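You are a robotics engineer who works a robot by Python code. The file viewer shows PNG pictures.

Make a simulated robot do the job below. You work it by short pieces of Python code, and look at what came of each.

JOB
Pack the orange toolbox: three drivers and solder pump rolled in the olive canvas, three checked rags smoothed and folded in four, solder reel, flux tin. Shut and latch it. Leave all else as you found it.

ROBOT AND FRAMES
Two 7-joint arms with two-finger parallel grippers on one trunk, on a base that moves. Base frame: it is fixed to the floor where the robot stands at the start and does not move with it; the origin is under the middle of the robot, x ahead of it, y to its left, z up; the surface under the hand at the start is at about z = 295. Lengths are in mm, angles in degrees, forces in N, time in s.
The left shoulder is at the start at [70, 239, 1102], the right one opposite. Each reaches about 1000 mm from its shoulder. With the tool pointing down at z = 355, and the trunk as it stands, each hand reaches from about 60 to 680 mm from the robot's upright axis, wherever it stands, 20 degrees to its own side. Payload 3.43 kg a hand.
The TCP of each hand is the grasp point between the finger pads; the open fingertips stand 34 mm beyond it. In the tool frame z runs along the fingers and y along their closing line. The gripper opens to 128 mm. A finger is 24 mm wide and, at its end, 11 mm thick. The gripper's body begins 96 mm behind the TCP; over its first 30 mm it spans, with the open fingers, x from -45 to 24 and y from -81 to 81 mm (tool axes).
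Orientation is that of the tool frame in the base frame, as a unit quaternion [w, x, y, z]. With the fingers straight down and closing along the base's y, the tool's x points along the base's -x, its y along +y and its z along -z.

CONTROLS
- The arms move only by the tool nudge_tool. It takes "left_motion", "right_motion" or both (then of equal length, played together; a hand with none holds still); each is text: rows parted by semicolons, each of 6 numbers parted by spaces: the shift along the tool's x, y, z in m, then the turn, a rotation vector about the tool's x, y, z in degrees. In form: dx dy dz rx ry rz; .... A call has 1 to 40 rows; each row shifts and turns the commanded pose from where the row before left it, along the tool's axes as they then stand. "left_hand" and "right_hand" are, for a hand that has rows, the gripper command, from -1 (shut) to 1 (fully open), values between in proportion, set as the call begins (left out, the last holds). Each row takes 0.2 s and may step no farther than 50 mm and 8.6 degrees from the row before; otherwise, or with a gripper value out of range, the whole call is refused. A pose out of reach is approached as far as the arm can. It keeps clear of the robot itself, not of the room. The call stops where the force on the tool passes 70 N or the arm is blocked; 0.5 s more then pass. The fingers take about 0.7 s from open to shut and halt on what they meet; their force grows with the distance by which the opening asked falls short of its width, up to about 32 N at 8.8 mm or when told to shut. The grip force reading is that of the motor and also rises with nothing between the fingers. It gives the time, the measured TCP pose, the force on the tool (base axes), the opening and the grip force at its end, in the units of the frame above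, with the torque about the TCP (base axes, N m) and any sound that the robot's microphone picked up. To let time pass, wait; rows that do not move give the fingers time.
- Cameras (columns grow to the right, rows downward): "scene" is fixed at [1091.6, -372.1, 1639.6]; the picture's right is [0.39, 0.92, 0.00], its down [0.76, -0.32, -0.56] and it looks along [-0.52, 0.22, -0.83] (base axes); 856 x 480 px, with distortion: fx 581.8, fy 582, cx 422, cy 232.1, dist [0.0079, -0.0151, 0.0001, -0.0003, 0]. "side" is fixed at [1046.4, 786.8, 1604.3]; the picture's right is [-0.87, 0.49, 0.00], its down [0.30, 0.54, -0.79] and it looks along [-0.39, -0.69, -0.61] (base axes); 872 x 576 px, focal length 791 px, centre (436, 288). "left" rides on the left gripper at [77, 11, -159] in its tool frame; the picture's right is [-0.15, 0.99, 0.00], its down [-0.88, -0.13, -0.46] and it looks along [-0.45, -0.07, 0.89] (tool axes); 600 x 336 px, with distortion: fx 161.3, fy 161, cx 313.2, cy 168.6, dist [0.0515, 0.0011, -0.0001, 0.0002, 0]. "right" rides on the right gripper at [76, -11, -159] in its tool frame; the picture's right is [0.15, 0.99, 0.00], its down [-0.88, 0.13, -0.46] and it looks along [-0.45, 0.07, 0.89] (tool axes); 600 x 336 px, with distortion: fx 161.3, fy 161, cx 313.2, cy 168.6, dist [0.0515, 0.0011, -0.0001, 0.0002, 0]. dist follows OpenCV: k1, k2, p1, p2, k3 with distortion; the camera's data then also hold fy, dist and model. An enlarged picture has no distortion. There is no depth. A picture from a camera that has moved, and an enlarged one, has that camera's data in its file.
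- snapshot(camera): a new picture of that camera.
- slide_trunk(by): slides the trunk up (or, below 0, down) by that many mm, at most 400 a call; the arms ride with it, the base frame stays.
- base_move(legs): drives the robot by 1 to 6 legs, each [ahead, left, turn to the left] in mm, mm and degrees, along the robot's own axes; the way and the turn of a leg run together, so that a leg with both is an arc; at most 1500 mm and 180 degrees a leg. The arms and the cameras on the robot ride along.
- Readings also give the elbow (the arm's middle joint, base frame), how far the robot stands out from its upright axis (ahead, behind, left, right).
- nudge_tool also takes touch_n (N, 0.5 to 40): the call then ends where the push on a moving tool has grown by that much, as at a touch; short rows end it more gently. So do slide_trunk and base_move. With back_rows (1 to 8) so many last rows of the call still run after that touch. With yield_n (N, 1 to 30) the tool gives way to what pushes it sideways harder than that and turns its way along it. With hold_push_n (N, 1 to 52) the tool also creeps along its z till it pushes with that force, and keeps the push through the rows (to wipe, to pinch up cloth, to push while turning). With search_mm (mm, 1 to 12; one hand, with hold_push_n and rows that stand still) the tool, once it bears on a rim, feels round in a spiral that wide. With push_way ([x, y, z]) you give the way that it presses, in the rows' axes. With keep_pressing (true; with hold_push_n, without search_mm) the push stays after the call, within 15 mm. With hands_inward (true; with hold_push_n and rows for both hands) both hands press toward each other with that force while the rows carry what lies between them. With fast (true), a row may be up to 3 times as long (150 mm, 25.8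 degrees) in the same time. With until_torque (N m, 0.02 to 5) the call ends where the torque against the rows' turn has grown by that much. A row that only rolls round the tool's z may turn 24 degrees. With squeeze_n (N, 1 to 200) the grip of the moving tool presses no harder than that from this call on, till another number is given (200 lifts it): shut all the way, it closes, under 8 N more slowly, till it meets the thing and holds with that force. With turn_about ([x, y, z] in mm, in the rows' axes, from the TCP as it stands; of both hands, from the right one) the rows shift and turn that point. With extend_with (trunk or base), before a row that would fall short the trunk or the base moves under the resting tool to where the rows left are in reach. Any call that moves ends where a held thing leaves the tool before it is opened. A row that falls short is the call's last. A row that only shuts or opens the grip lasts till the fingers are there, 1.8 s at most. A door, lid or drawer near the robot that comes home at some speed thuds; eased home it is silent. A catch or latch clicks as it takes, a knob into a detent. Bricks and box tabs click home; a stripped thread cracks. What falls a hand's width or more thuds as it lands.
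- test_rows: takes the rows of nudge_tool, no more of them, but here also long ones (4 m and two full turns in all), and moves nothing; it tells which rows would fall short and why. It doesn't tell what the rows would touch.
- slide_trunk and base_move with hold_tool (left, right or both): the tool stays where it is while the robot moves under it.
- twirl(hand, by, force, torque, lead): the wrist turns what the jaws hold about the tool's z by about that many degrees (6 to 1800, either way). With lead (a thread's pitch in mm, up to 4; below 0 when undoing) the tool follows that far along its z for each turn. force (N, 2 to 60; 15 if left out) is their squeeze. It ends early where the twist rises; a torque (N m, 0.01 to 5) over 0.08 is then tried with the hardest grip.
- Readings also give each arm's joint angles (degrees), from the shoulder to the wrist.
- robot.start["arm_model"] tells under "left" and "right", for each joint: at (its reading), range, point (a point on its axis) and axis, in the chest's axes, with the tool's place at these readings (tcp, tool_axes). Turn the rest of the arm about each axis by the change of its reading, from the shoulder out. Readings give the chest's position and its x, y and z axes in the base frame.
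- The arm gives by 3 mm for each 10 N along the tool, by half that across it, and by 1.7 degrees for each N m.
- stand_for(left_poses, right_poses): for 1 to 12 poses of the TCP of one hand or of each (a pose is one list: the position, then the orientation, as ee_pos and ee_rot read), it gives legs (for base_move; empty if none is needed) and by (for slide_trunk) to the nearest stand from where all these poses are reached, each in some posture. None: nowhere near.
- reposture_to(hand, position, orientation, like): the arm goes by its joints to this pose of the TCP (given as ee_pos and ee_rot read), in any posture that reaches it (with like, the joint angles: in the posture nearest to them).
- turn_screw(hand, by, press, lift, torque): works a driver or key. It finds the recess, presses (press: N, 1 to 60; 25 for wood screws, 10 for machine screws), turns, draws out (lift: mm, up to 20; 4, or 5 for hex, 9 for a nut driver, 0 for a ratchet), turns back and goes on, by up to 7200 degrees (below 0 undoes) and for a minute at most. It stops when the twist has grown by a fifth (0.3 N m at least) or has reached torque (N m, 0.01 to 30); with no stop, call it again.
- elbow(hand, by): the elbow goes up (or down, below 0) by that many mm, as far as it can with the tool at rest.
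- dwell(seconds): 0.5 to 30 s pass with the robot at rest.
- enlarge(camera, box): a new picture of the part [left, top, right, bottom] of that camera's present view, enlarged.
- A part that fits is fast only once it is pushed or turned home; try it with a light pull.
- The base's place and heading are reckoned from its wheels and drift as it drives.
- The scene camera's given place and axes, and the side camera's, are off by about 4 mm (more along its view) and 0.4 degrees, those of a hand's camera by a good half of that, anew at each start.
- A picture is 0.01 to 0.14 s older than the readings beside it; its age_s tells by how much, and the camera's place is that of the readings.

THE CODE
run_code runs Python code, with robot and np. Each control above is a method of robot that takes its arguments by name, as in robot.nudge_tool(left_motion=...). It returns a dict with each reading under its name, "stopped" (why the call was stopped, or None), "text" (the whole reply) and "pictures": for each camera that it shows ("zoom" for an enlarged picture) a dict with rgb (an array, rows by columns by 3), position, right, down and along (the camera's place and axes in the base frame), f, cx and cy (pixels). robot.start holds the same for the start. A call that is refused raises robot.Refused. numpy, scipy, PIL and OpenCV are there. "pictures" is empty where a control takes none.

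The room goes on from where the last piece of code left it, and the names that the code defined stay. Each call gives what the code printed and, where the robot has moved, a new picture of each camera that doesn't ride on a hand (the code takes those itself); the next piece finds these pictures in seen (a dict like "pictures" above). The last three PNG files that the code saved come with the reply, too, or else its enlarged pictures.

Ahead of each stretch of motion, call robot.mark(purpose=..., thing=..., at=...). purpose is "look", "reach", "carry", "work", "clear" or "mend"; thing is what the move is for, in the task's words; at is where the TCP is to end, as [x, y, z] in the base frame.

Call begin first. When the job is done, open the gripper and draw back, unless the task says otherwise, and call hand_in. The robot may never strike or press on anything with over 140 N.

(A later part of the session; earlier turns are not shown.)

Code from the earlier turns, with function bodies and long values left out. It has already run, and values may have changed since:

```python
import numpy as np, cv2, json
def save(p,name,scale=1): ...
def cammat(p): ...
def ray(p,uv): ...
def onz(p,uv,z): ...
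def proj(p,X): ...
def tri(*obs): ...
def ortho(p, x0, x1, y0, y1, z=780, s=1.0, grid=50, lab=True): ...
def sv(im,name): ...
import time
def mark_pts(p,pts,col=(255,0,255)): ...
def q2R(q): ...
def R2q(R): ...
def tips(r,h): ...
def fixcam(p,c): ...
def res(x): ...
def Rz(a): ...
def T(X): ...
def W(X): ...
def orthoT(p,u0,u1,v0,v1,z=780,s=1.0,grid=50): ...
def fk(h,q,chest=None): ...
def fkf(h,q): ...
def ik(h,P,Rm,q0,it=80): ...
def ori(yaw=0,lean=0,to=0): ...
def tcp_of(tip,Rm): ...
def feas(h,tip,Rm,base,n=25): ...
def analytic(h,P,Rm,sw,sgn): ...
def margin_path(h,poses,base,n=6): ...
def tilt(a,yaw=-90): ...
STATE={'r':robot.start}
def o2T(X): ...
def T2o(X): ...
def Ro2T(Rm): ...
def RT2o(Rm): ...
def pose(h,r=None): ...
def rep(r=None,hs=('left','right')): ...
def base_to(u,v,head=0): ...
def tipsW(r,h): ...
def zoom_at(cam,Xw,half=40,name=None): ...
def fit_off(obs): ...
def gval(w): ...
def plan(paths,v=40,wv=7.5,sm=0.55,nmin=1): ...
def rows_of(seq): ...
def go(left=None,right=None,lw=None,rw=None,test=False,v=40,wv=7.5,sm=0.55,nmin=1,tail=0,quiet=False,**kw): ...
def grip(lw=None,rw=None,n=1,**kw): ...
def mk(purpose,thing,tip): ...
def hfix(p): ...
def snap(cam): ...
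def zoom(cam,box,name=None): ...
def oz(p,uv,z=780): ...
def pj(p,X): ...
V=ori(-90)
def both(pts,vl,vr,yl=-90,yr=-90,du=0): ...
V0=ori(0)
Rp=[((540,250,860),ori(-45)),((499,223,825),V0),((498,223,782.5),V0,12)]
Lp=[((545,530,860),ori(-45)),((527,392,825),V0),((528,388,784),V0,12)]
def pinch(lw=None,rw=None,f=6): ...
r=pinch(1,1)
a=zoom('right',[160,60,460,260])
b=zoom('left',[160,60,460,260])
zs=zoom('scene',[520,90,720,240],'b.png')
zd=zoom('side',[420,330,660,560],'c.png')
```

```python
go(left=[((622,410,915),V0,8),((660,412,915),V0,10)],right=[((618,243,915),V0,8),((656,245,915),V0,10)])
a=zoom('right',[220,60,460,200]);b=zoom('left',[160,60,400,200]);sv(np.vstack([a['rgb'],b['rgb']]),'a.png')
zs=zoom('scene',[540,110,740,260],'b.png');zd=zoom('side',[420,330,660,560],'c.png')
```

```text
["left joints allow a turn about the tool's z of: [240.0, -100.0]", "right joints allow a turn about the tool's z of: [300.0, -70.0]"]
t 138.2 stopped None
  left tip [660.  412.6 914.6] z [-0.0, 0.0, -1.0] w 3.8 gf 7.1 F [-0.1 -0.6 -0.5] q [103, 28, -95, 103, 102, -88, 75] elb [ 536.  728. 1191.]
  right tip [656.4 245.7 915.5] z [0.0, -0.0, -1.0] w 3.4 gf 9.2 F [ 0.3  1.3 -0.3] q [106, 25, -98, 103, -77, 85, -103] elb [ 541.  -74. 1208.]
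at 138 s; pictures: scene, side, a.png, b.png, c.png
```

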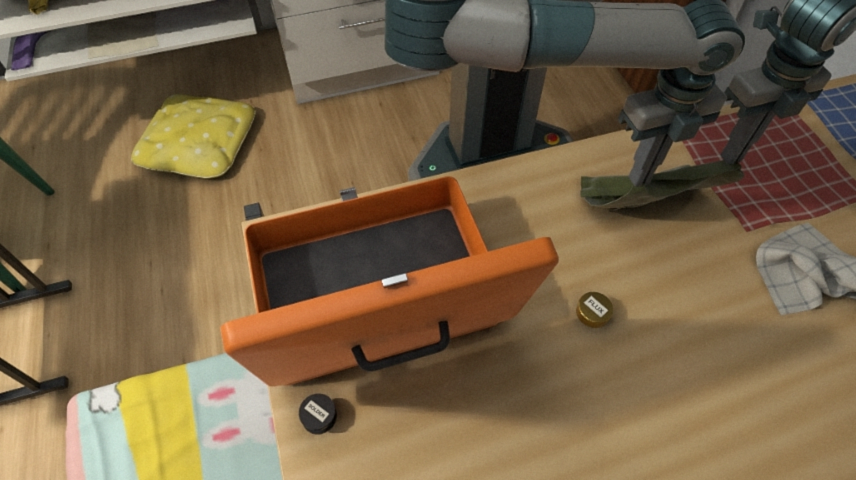

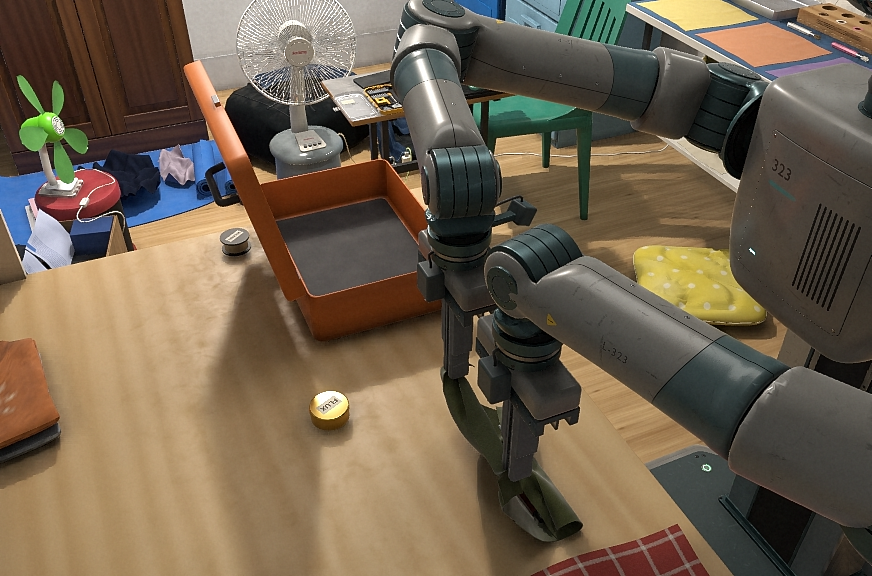

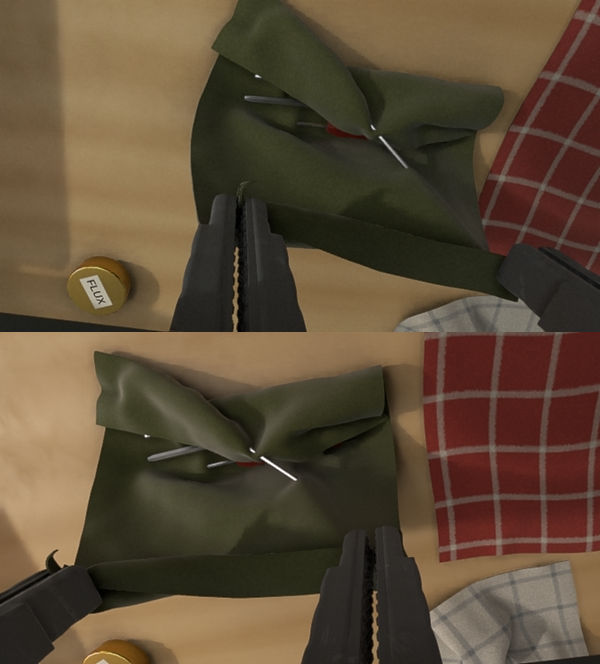

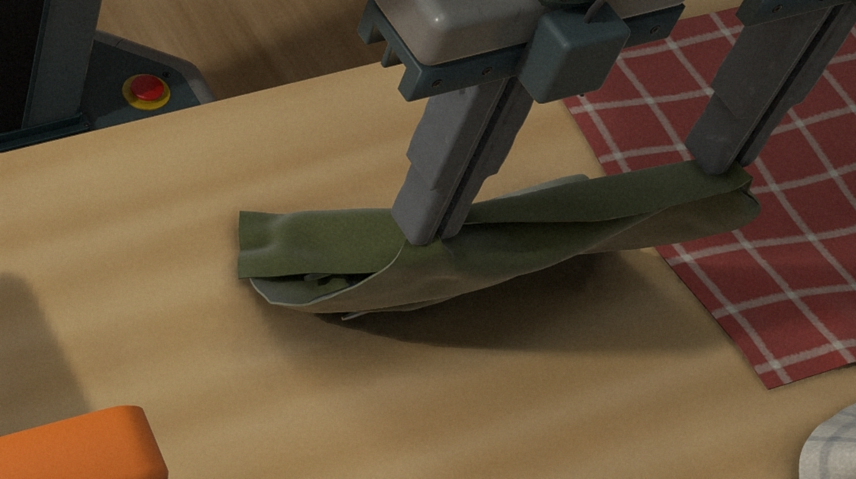

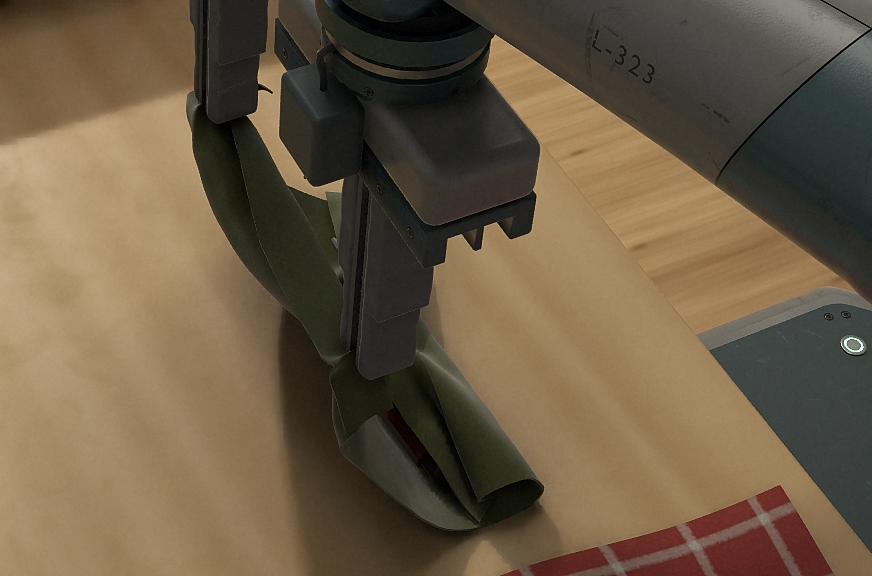

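```python
a2=zoom('right',[320,85,410,150]);b2=zoom('left',[230,85,320,150]);sv(np.vstack([a2['rgb'],b2['rgb']]),'a.png')
print(T(tri((a,(408,167)),(b,(296,148)))[0]),T(tri((a,(380,137)),(b,(262,126)))[0]))
zs=zoom('scene',[570,160,680,225],'b.png')
```

```text
[632.3 362.8 833.1] [616.2 340.5 822.2]
at 138 s; pictures: a.png, b.png
```

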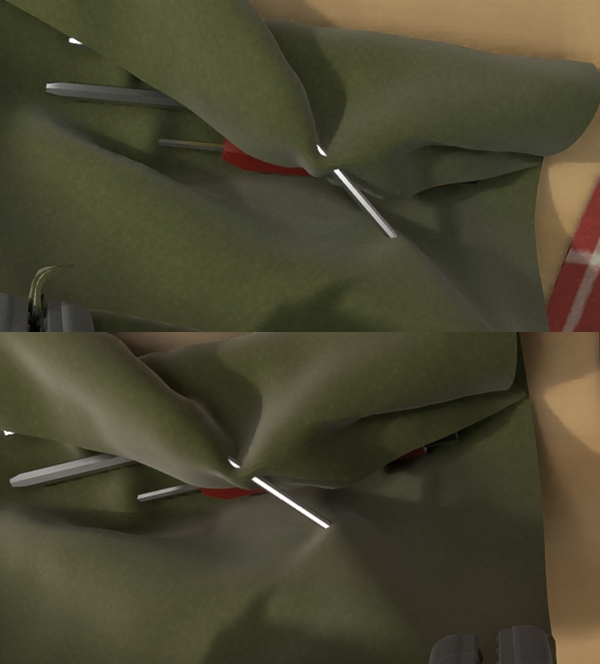

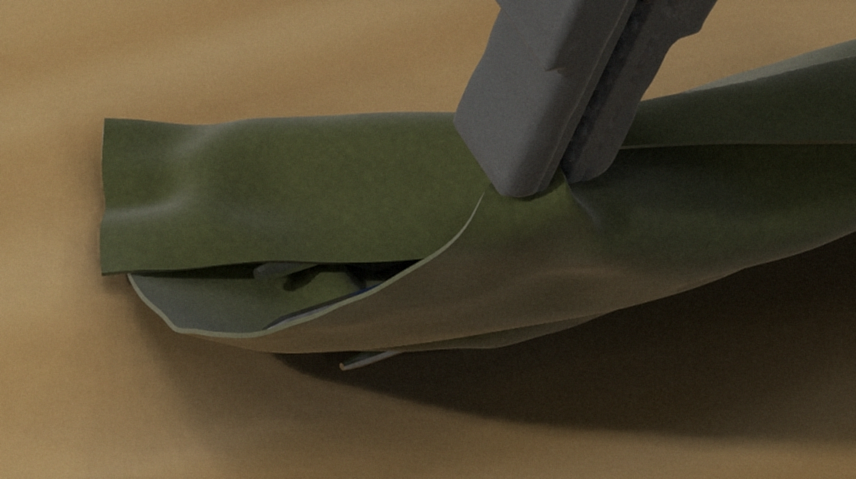

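```python
go(left=[((715,408,875),V0,14),((755,398,820),V0,14),((768,394,792),V0,10)],right=[((712,240,875),V0,14),((756,229,820),V0,14),((770,225,792),V0,10)])
a=zoom('right',[200,0,460,170]);b=zoom('left',[160,0,420,170]);sv(np.vstack([a['rgb'],b['rgb']]),'a.png')
```

```text
["left joints allow a turn about the tool's z of: [230.0, -110.0]", "right joints allow a turn about the tool's z of: [310.0, -50.0]"]
t 142.5 stopped None
  left tip [768.2 392.7 792.5] z [0.0, -0.01, -1.0] w 3.8 gf 7.3 F [-0.4 -1.3  0.9] q [92, 19, -100, 80, 94, -81, 60] elb [ 566.  666. 1114.]
  right tip [769.5 224.5 791.9] z [-0.0, -0.0, -1.0] w 3.4 gf 8.7 F [-0.2  1.6  0.1] q [94, 21, -103, 80, -84, 79, -121] elb [ 565.  -42. 1126.]
at 144 s; pictures: scene, side, a.png
```

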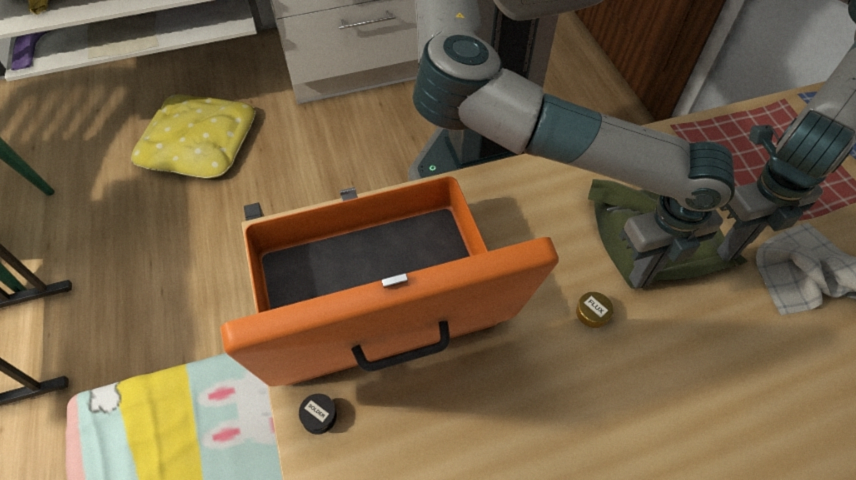

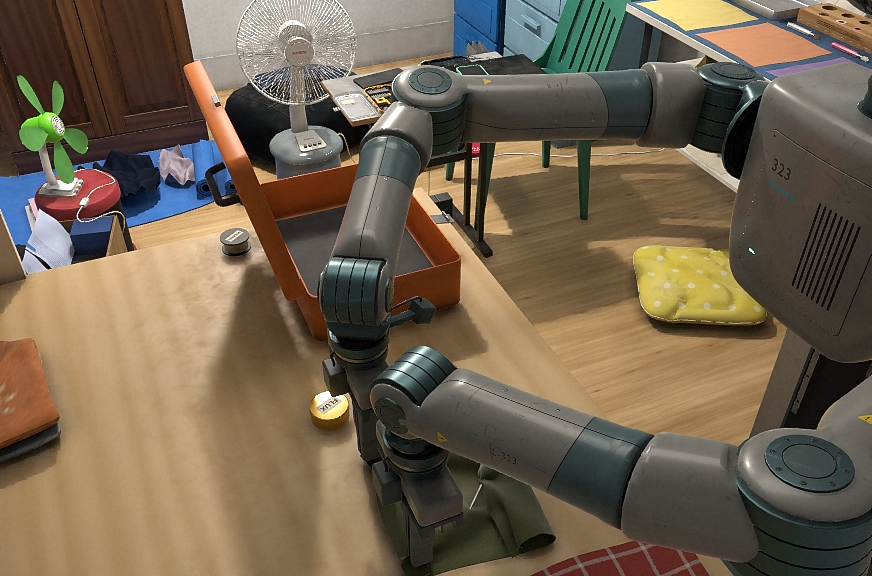

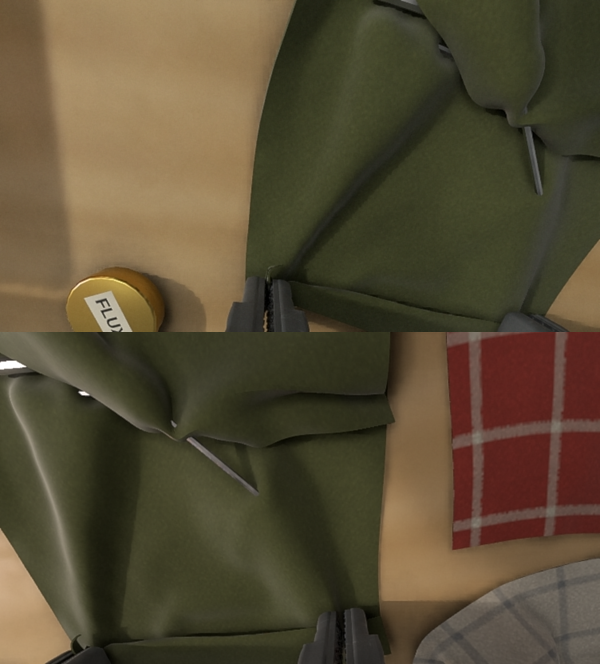

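```python
go(left=[((776,393,786),V0)],right=[((778,224,786),V0)],v=6,sm=0.2,quiet=True)
go(left=[((780,394,800),V0,8),((760,450,880),V0,30),((640,560,900),ori(-30))],right=[((782,224,800),V0,8),((750,190,880),V0,30),((600,110,900),ori(-30))],lw=32,rw=32)
zs=zoom('scene',[560,130,780,310],'b.png');zd=zoom('side',[340,380,620,570],'c.png');a=zoom('right',[280,20,560,220],'a.png')
```

```text
["left joints allow a turn about the tool's z of: [230.0, -110.0]", "right joints allow a turn about the tool's z of: [310.0, -40.0]"]
["left joints allow a turn about the tool's z of: [200.0, -140.0]", "right joints allow a turn about the tool's z of: [260.0, -90.0]"]
t 147.8 stopped None
  left tip [640.7 559.9 901.5] z [-0.0, 0.0, -1.0] w 31.9 gf 0.0 F [1.2 0.7 0.4] q [102, 47, -95, 112, 99, -90, 34] elb [ 461.  847. 1167.]
  right tip [598.7 110.4 898.8] z [0.0, 0.01, -1.0] w 32.3 gf 0.0 F [ 0.3  0.1 -0.5] q [109, 45, -103, 120, -79, 84, -77] elb [ 465. -202. 1200.]
at 148 s; pictures: scene, side, b.png, c.png, a.png
```

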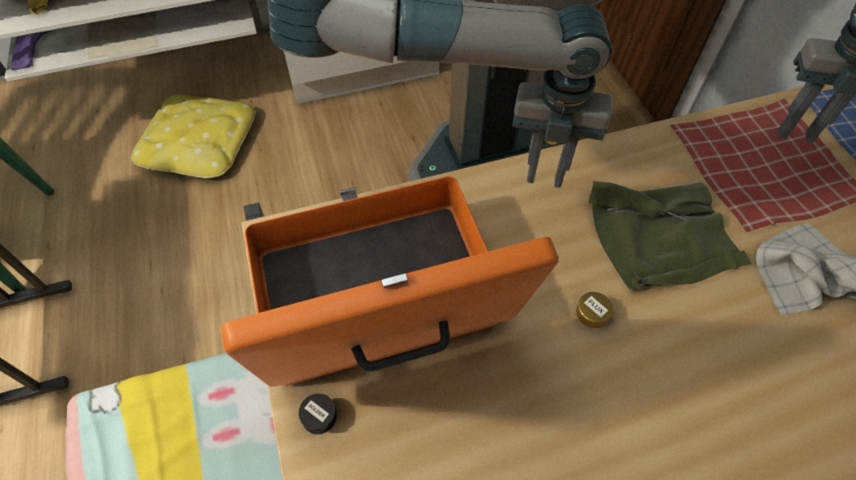

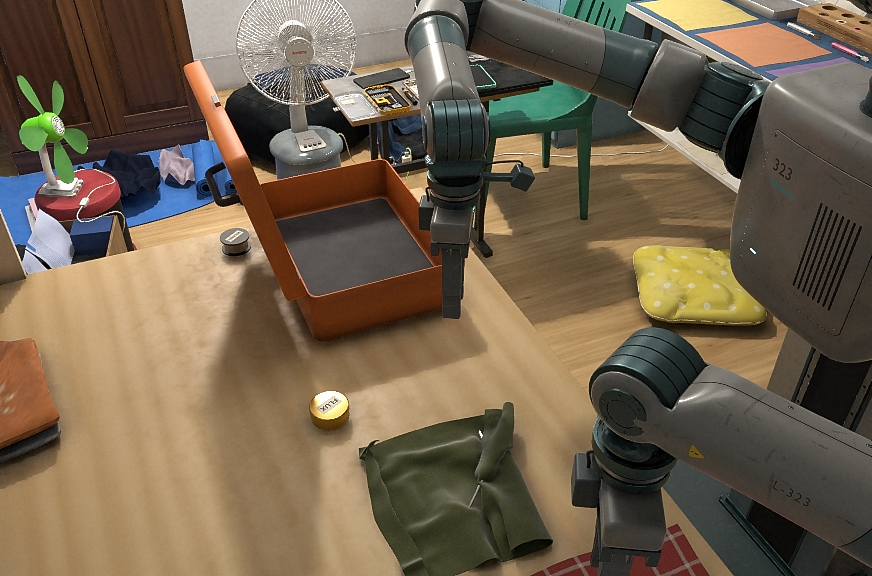

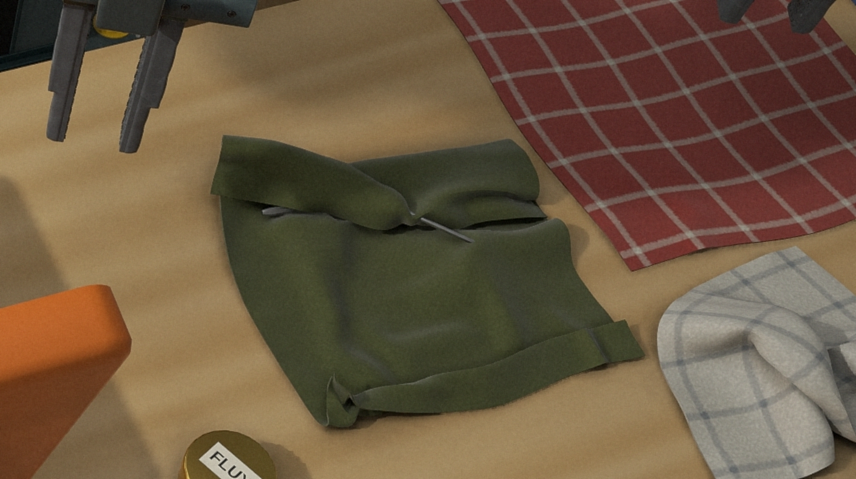

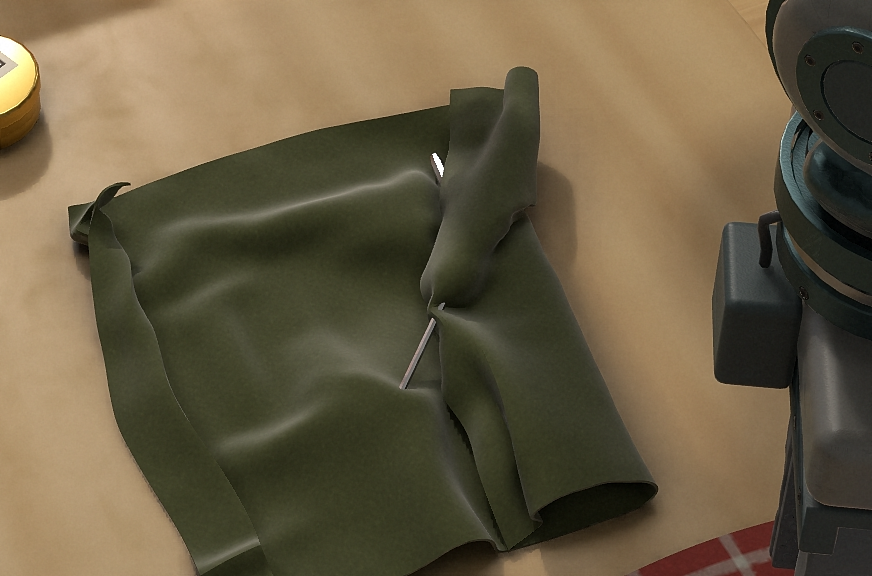

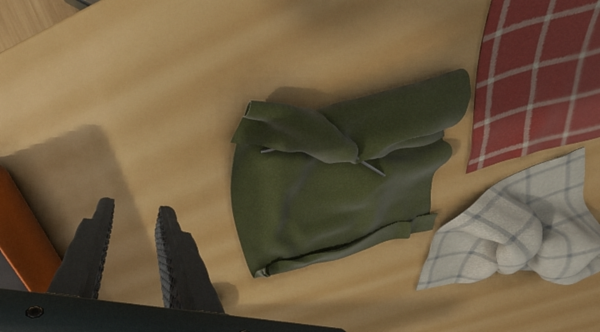

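```python
pt=T(tri((zs,(471,241)),(zd,(403,387)),(a,(384,176)))[0]);pq=T(tri((zs,(422,219)),(zd,(433,319)),(a,(361,161)))[0]);print(pt,pq)
d=(pt-pq)/np.linalg.norm(pt-pq);print(d.round(3).tolist(),'butt',pt-150*d,'neck',pt-54*d)
print('fold right end top',T(tri((zs,(224,137)),(zd,(532,68)),(a,(250,101)))[0]),'flap corner',T(tri((zs,(211,193)),(zd,(451,89)),(a,(231,141)))[0]))
print('green tip',T(tri((zs,(264,212)),(zd,(434,155)),(a,(261,151)))[0]))
a2=zoom('right',[380,70,470,150],'a.png');z2=zoom('scene',[580,170,700,235],'b.png');z3=zoom('side',[460,390,550,500],'c.png')
```

```text
[689.2 359.7 798.7] [663.9 336.3 800.4]
[0.733, 0.678, -0.049] butt [579.2 258.  806.1] neck [649.6 323.1 801.4]
fold right end top [566.  236.2 810.8] flap corner [596.8 217.  792.2]
green tip [619.4 246.  787.6]
at 148 s; pictures: a.png, b.png, c.png
```

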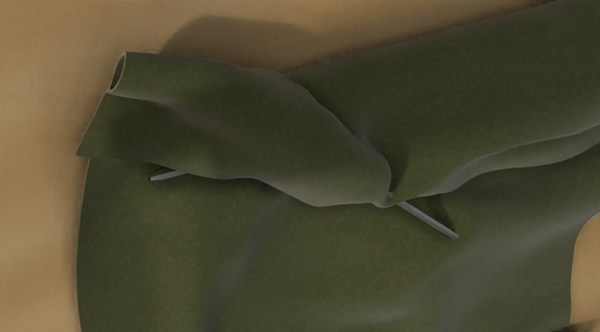

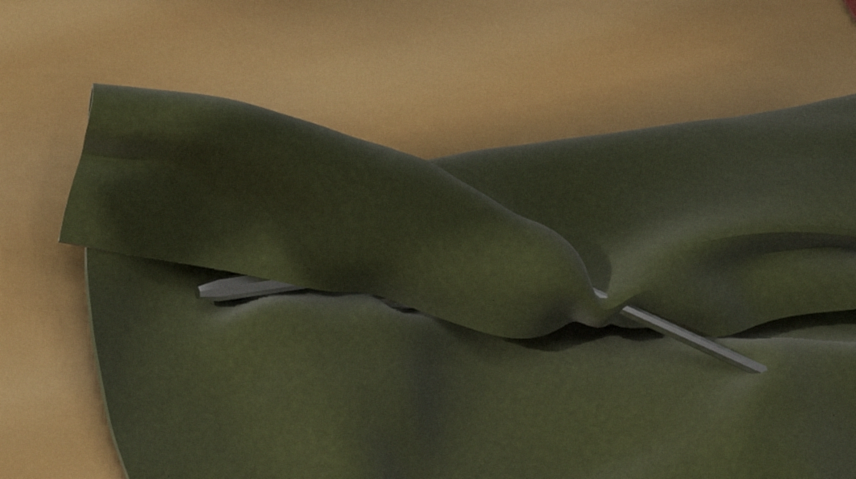

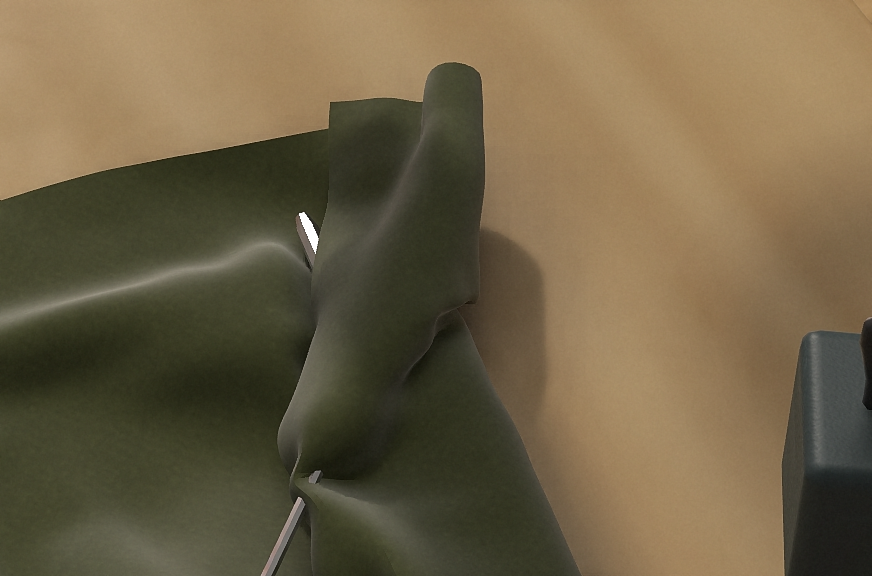

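```python
z2=zoom('scene',[650,170,740,235],'b.png');z3=zoom('side',[455,470,575,572],'c.png');a2=zoom('right',[430,80,510,140]);b2=zoom('left',[150,90,290,190]);sv(np.vstack([a2['rgb'],b2['rgb']]),'a.png')
```

```text
at 148 s; pictures: b.png, c.png, a.png
```

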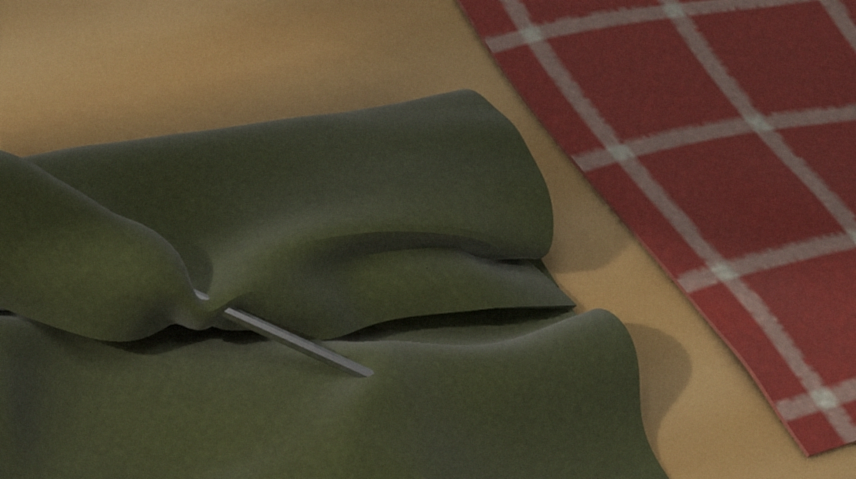

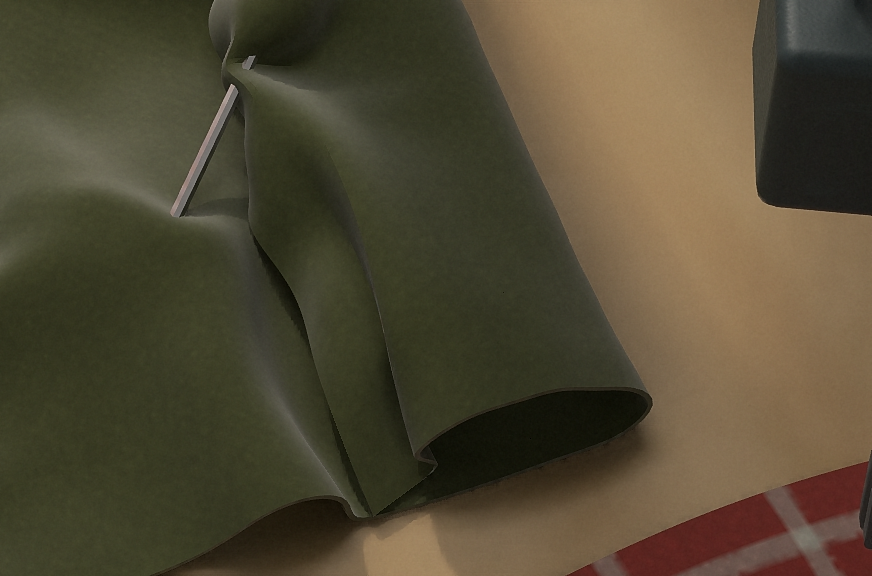

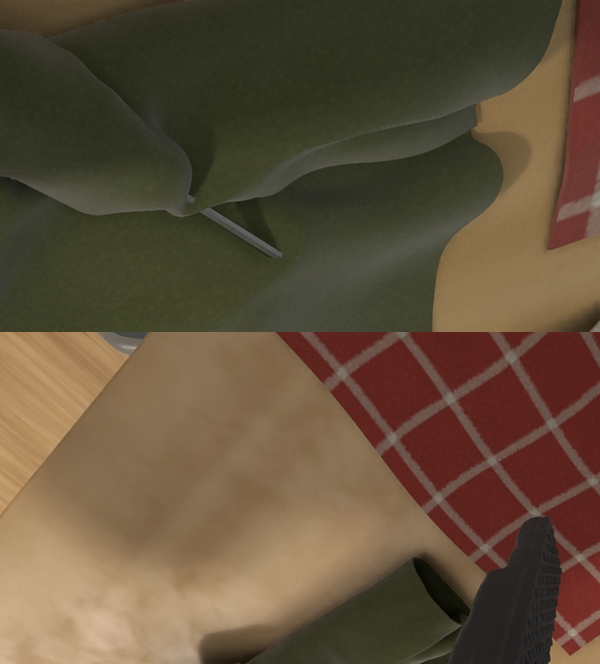

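```python
def curve3d(p1,pts1,p2,poly2):
    poly2=np.array(poly2,float);dense=np.concatenate([np.linspace(poly2[i],poly2[i+1],30) for i in range(len(poly2)-1)])
    out=[]
    for uv in pts1:
        c=[tri((p1,uv),(p2,tuple(q))) for q in dense];k=int(np.argmin([x[1][0] for x in c]));out.append((T(c[k][0]).round().tolist(),c[k][1][0]))
    return out
print('corner',T(tri((z2,(577,306)),(z3,(374,515)))[0]),'valley',T(tri((z2,(541,260)),(z3,(434,463)))[0]),'ridge',T(tri((z2,(551,250)),(z3,(414,457)))[0]))
print('edge',curve3d(z3,[(250,225),(295,295),(315,365),(345,450)],z2,[(240,328),(325,341),(400,317),(480,308),(577,306)]))
print('fold',oz(z3,(651,402),792),oz(z3,(560,215),792),oz(z3,(470,10),792))
print('hump',T(tri((z2,(612,312)),(z3,(330,497)))[0]))
```

```text
corner [677.9 433.2 782.1] valley [663.5 429.9 786. ] ridge [666.6 429.3 791.2]
edge [([672.0, 363.0, 788.0], 0.0), ([667.0, 377.0, 779.0], 0.0), ([675.0, 400.0, 789.0], 0.0), ([677.0, 419.0, 786.0], 0.0)]
fold [615.5 437.7 792. ] [610.2 389.1 792. ] [601.8 332.1 792. ]
hump [687.6 431.8 792.6]
at 148 s; pictures: none, as the robot has not moved
```

```python
mk('mend','olive canvas',(657,417,785))
go(left=[((655,450,850),ori(-80)),((657,417,812),V,20)],lw=32,quiet=True)
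go(left=[((657,417,784.5),V)],v=6,sm=0,touch_n=3)
b=zoom('left',[220,70,400,190],'a.png');z3=zoom('scene',[650,150,770,240],'b.png')
```

```text
["left joints allow a turn about the tool's z of: [150.0, -180.0]"]
["left joints allow a turn about the tool's z of: [150.0, -180.0]"]
t 152.0 stopped None
  left tip [656.8 416.5 784.6] z [-0.0, -0.0, -1.0] w 31.7 gf 0.0 F [-0.4 -0.5  1.6] q [91, 28, -98, 105, 88, -83, -14] elb [ 543.  734. 1101.]
at 152 s; pictures: scene, side, a.png, b.png
```

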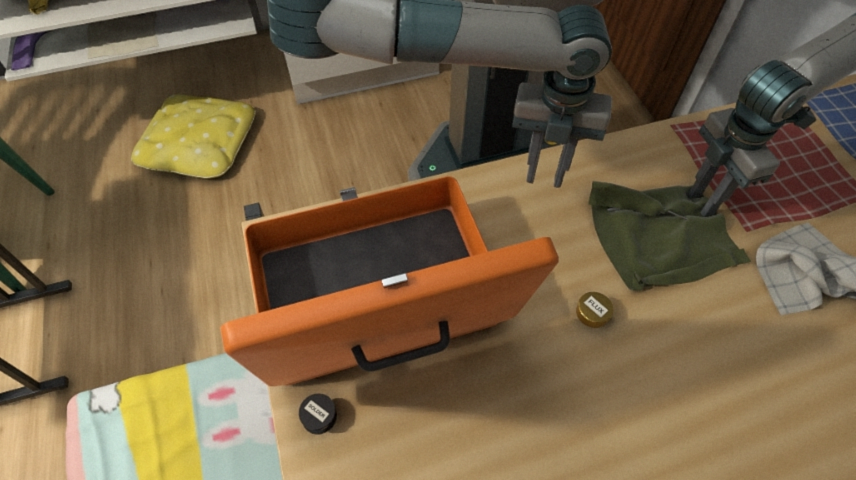

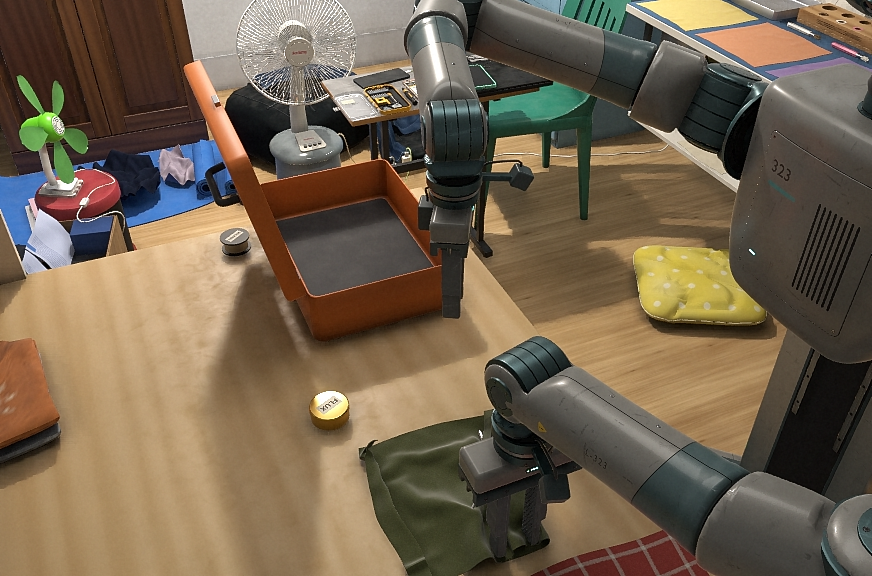

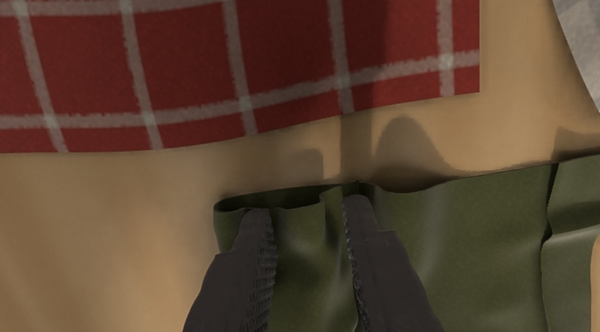

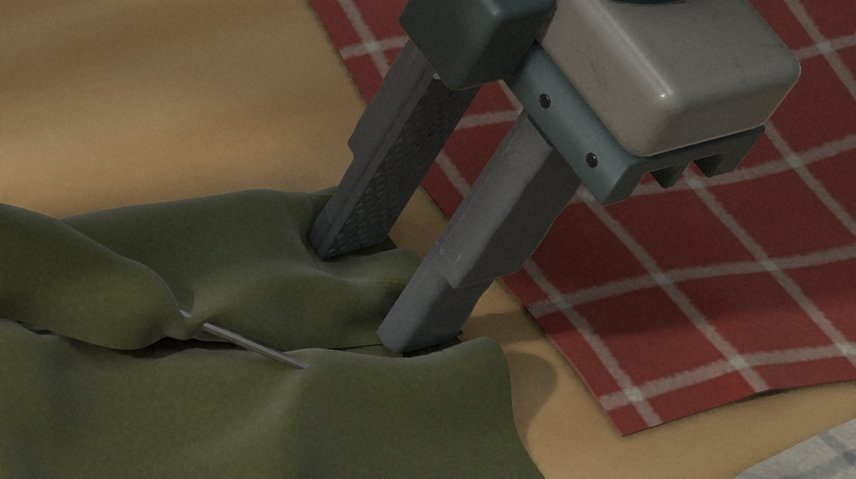

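```python
r=grip(lw=0,n=2)
if r['left_gripper_width']>0.8:
    go(left=[((652,414,820),V,10),((625,408,860),V,12),((590,408,868),V,12)])
zs=zoom('scene',[560,130,780,310],'b.png');a=zoom('right',[330,40,530,180],'a.png');b=zoom('left',[200,100,440,260],'c.png')
```

```text
["left joints allow a turn about the tool's z of: [150.0, -180.0]"]
t 157.7 stopped None
  left tip [656.7 416.9 784.8] z [-0.01, -0.0, -1.0] w 3.6 gf 4.7 F [-0.8 -0.2  2.3] q [91, 28, -98, 105, 89, -83, -14] elb [ 543.  734. 1101.]
["left joints allow a turn about the tool's z of: [170.0, -200.0]"]
t 161.1 stopped None
  left tip [590.  408.  867.7] z [0.0, -0.0, -1.0] w 3.4 gf 3.7 F [ 0.3 -0.1 -0.4] q [98, 30, -94, 118, 96, -87, -3] elb [ 535.  743. 1156.]
at 163 s; pictures: scene, side, b.png, a.png, c.png
```

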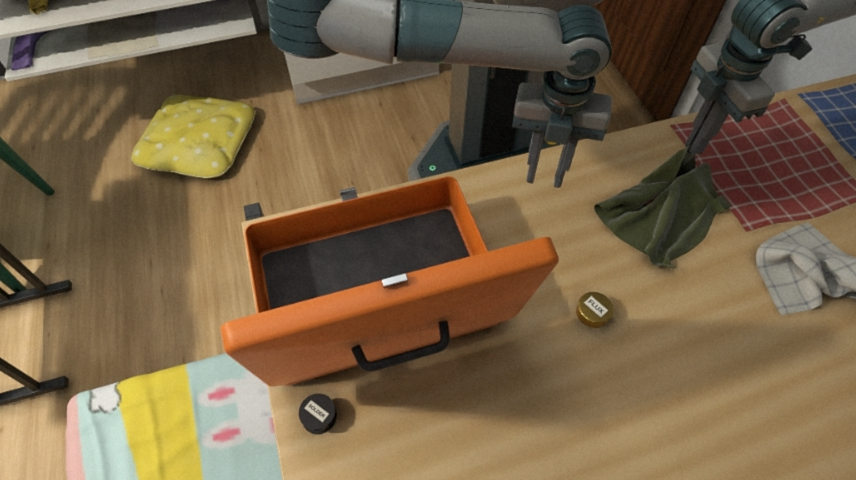

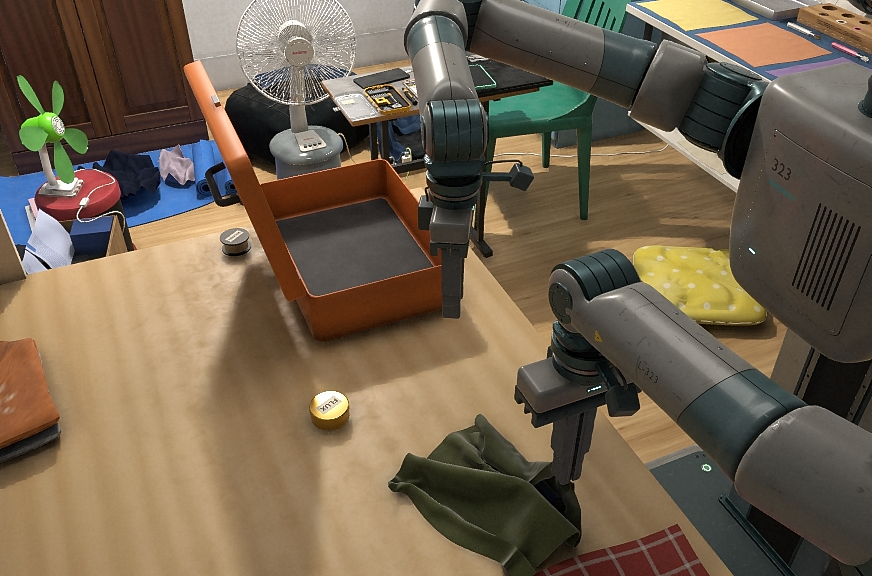

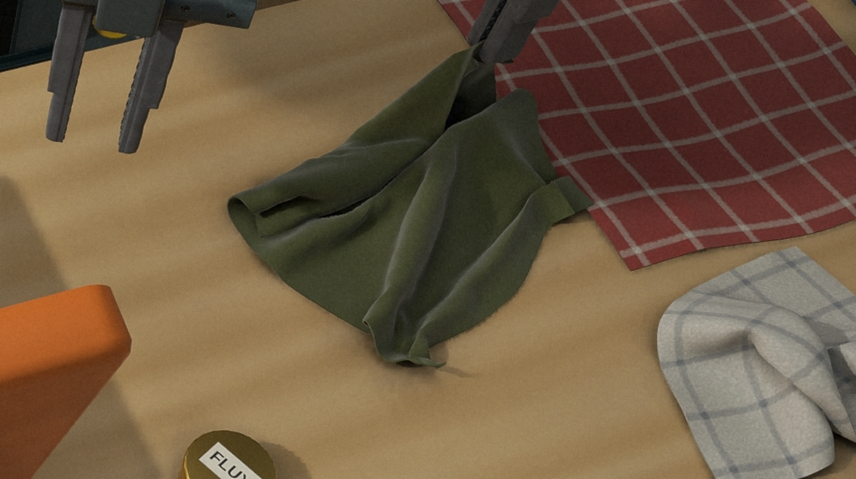

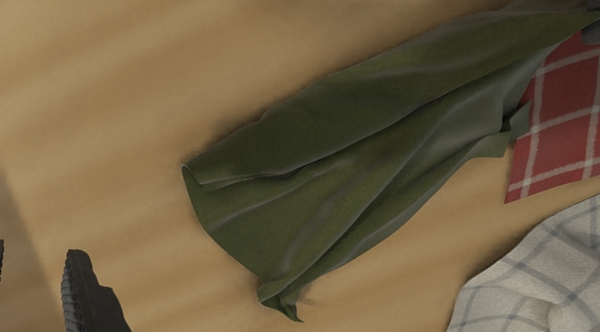

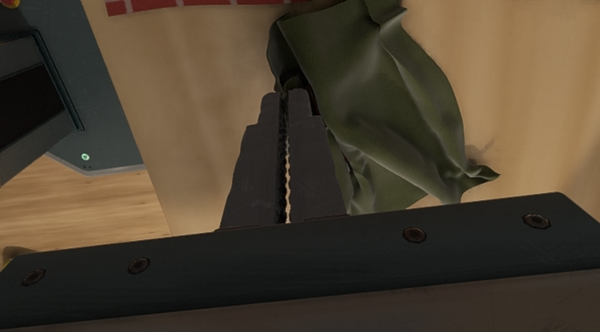

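```python
zs=zoom('scene',[630,135,740,235],'b.png');zd=zoom('side',[470,430,610,575],'c.png');b=zoom('left',[290,100,370,180],'a.png')
```

```text
at 165 s; pictures: b.png, c.png, a.png
```

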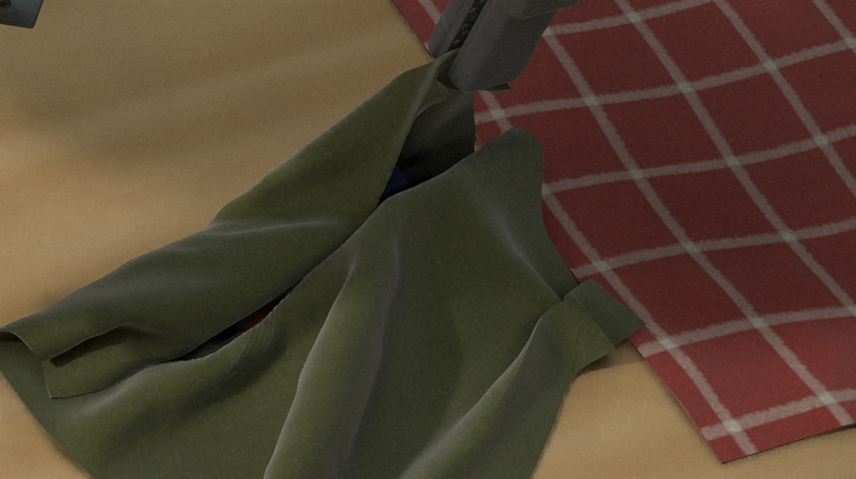

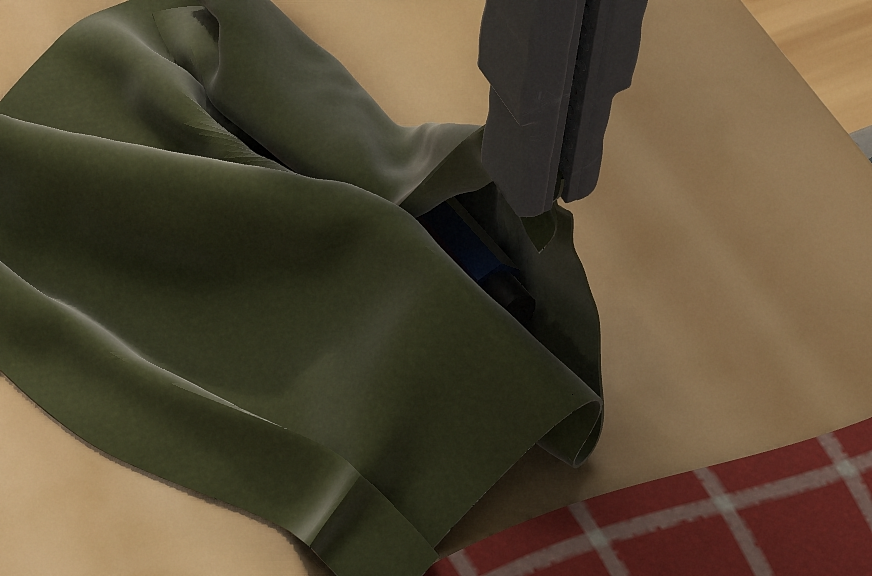

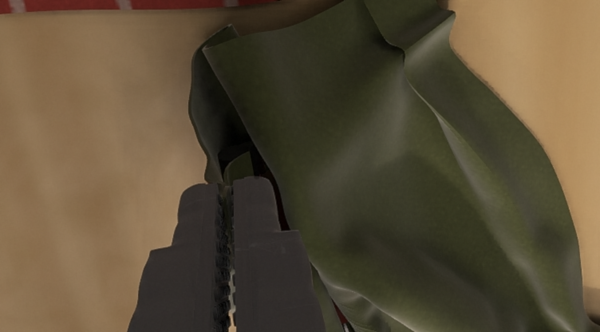

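```python
zs1=zoom('scene',[570,130,760,280]);
time.sleep(1.0)
zs=zoom('scene',[570,130,760,280],'b.png');print(np.abs(zs['rgb'].astype(int)-zs1['rgb']).mean())
zd=zoom('side',[380,400,610,575],'c.png');a=zoom('right',[380,60,520,160],'a.png')
```

```text
2.0056281258332844
at 165 s; pictures: b.png, c.png, a.png
```

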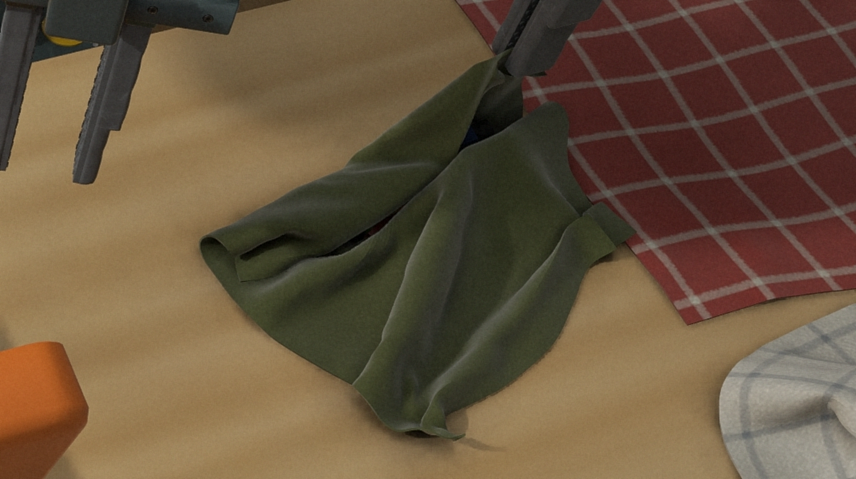

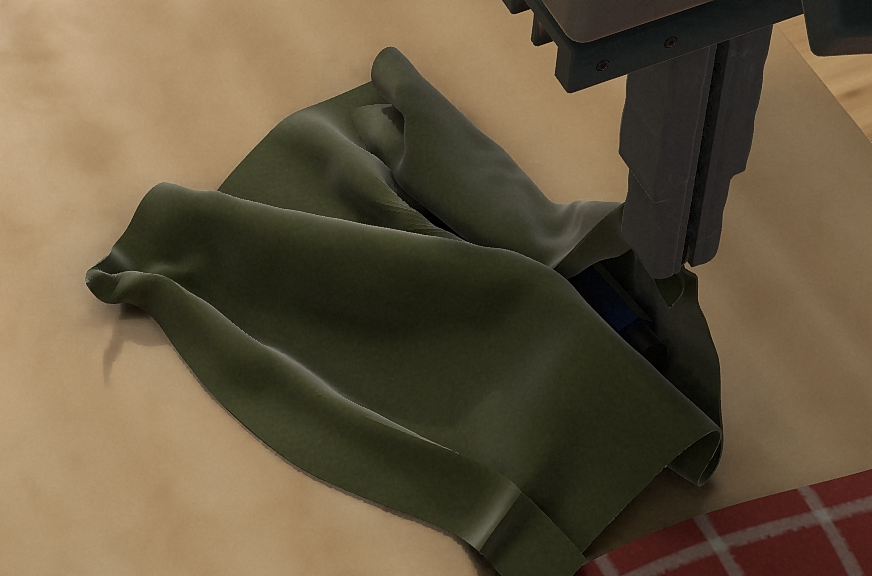

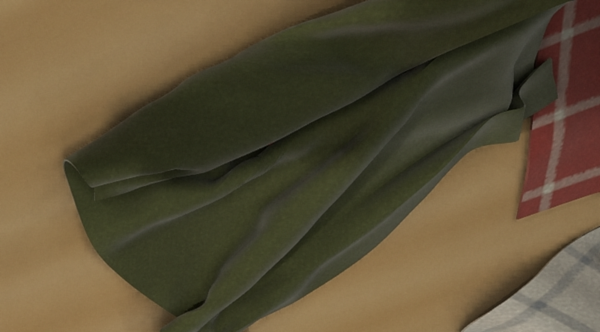

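```python
z2=zoom('scene',[630,225,700,280],'b.png');z3=zoom('side',[380,445,460,520],'c.png')
sv(np.hstack([orthoT(zs,560,790,200,490,z=785,s=2.2,grid=20),orthoT(zd,560,790,200,490,z=785,s=2.2,grid=20)]),'a.png')
print(T(tri((zs,(462,436)),(zd,(108,275)))[0]),tri((zs,(352,385)),(zd,(165,183))),T(tri((zs,(352,385)),(zd,(165,183)))[0]))
```

```text
[762.3 292.6 799. ] (array([742.9, 178.5, 795.4]), [0.3, 0.3]) [720.1 255.3 795.4]
at 165 s; pictures: b.png, c.png, a.png
```

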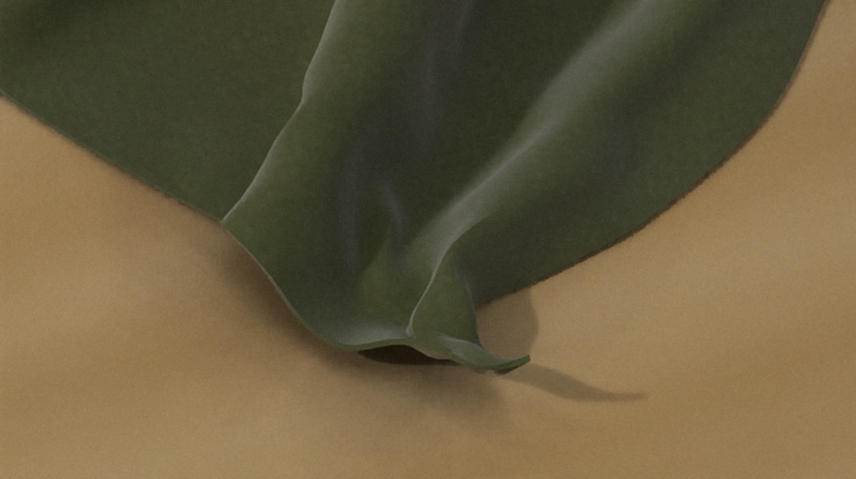

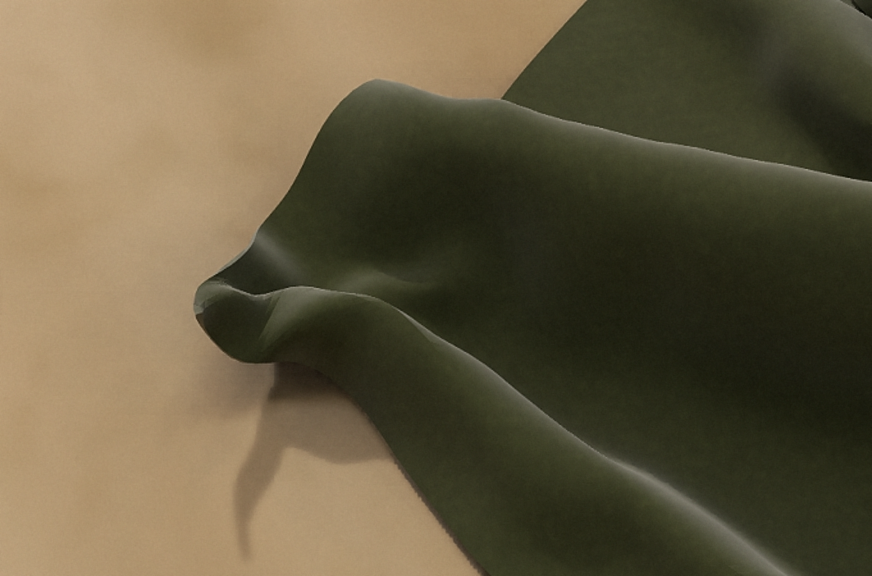

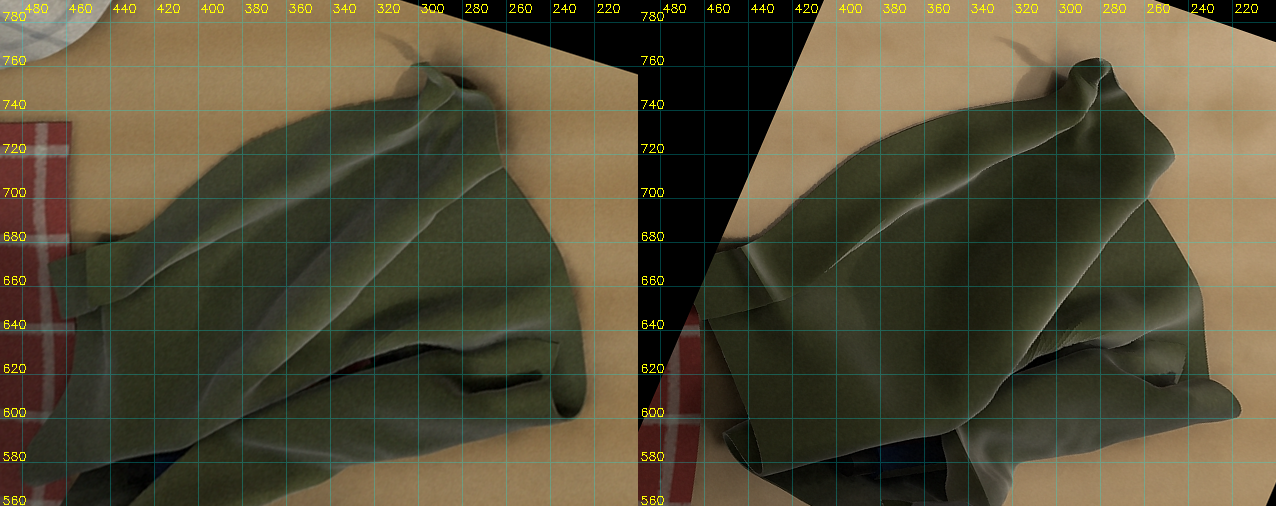

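```python
RR=ori(-82)
mk('mend','olive canvas',(727,322,783))
go(right=[((700,260,870),ori(-65)),((727,322,820),RR),((727,322,783.5),RR,12)],rw=32)
r=pinch(rw=1,f=5)
a=zoom('right',[220,70,400,190],'a.png')
```

```text
["right joints allow a turn about the tool's z of: [220.0, -140.0]"]
t 167.9 stopped None
  right tip [727.9 321.7 783.5] z [0.0, -0.0, -1.0] w 32.3 gf 0.0 F [-0.1  0.5  0.8] q [97, 11, -108, 83, -81, 74, -28] elb [ 578.   28. 1143.]
t 168.9 stopped None
  right tip [727.9 322.5 781.5] z [0.0, -0.0, -1.0] w 32.3 gf 0.2 F [ 0.6 -0.7  1.1] q [97, 11, -108, 83, -81, 74, -28] elb [ 579.   29. 1142.]
["right joints allow a turn about the tool's z of: [220.0, -140.0]"]
t 170.4 stopped None
  right tip [728.3 322.  781.3] z [0.0, 0.0, -1.0] w 2.3 gf 32.2 F [1.3 0.2 5.7] q [97, 11, -108, 82, -81, 74, -28] elb [ 579.   28. 1141.]
at 170 s; pictures: scene, side, a.png
```

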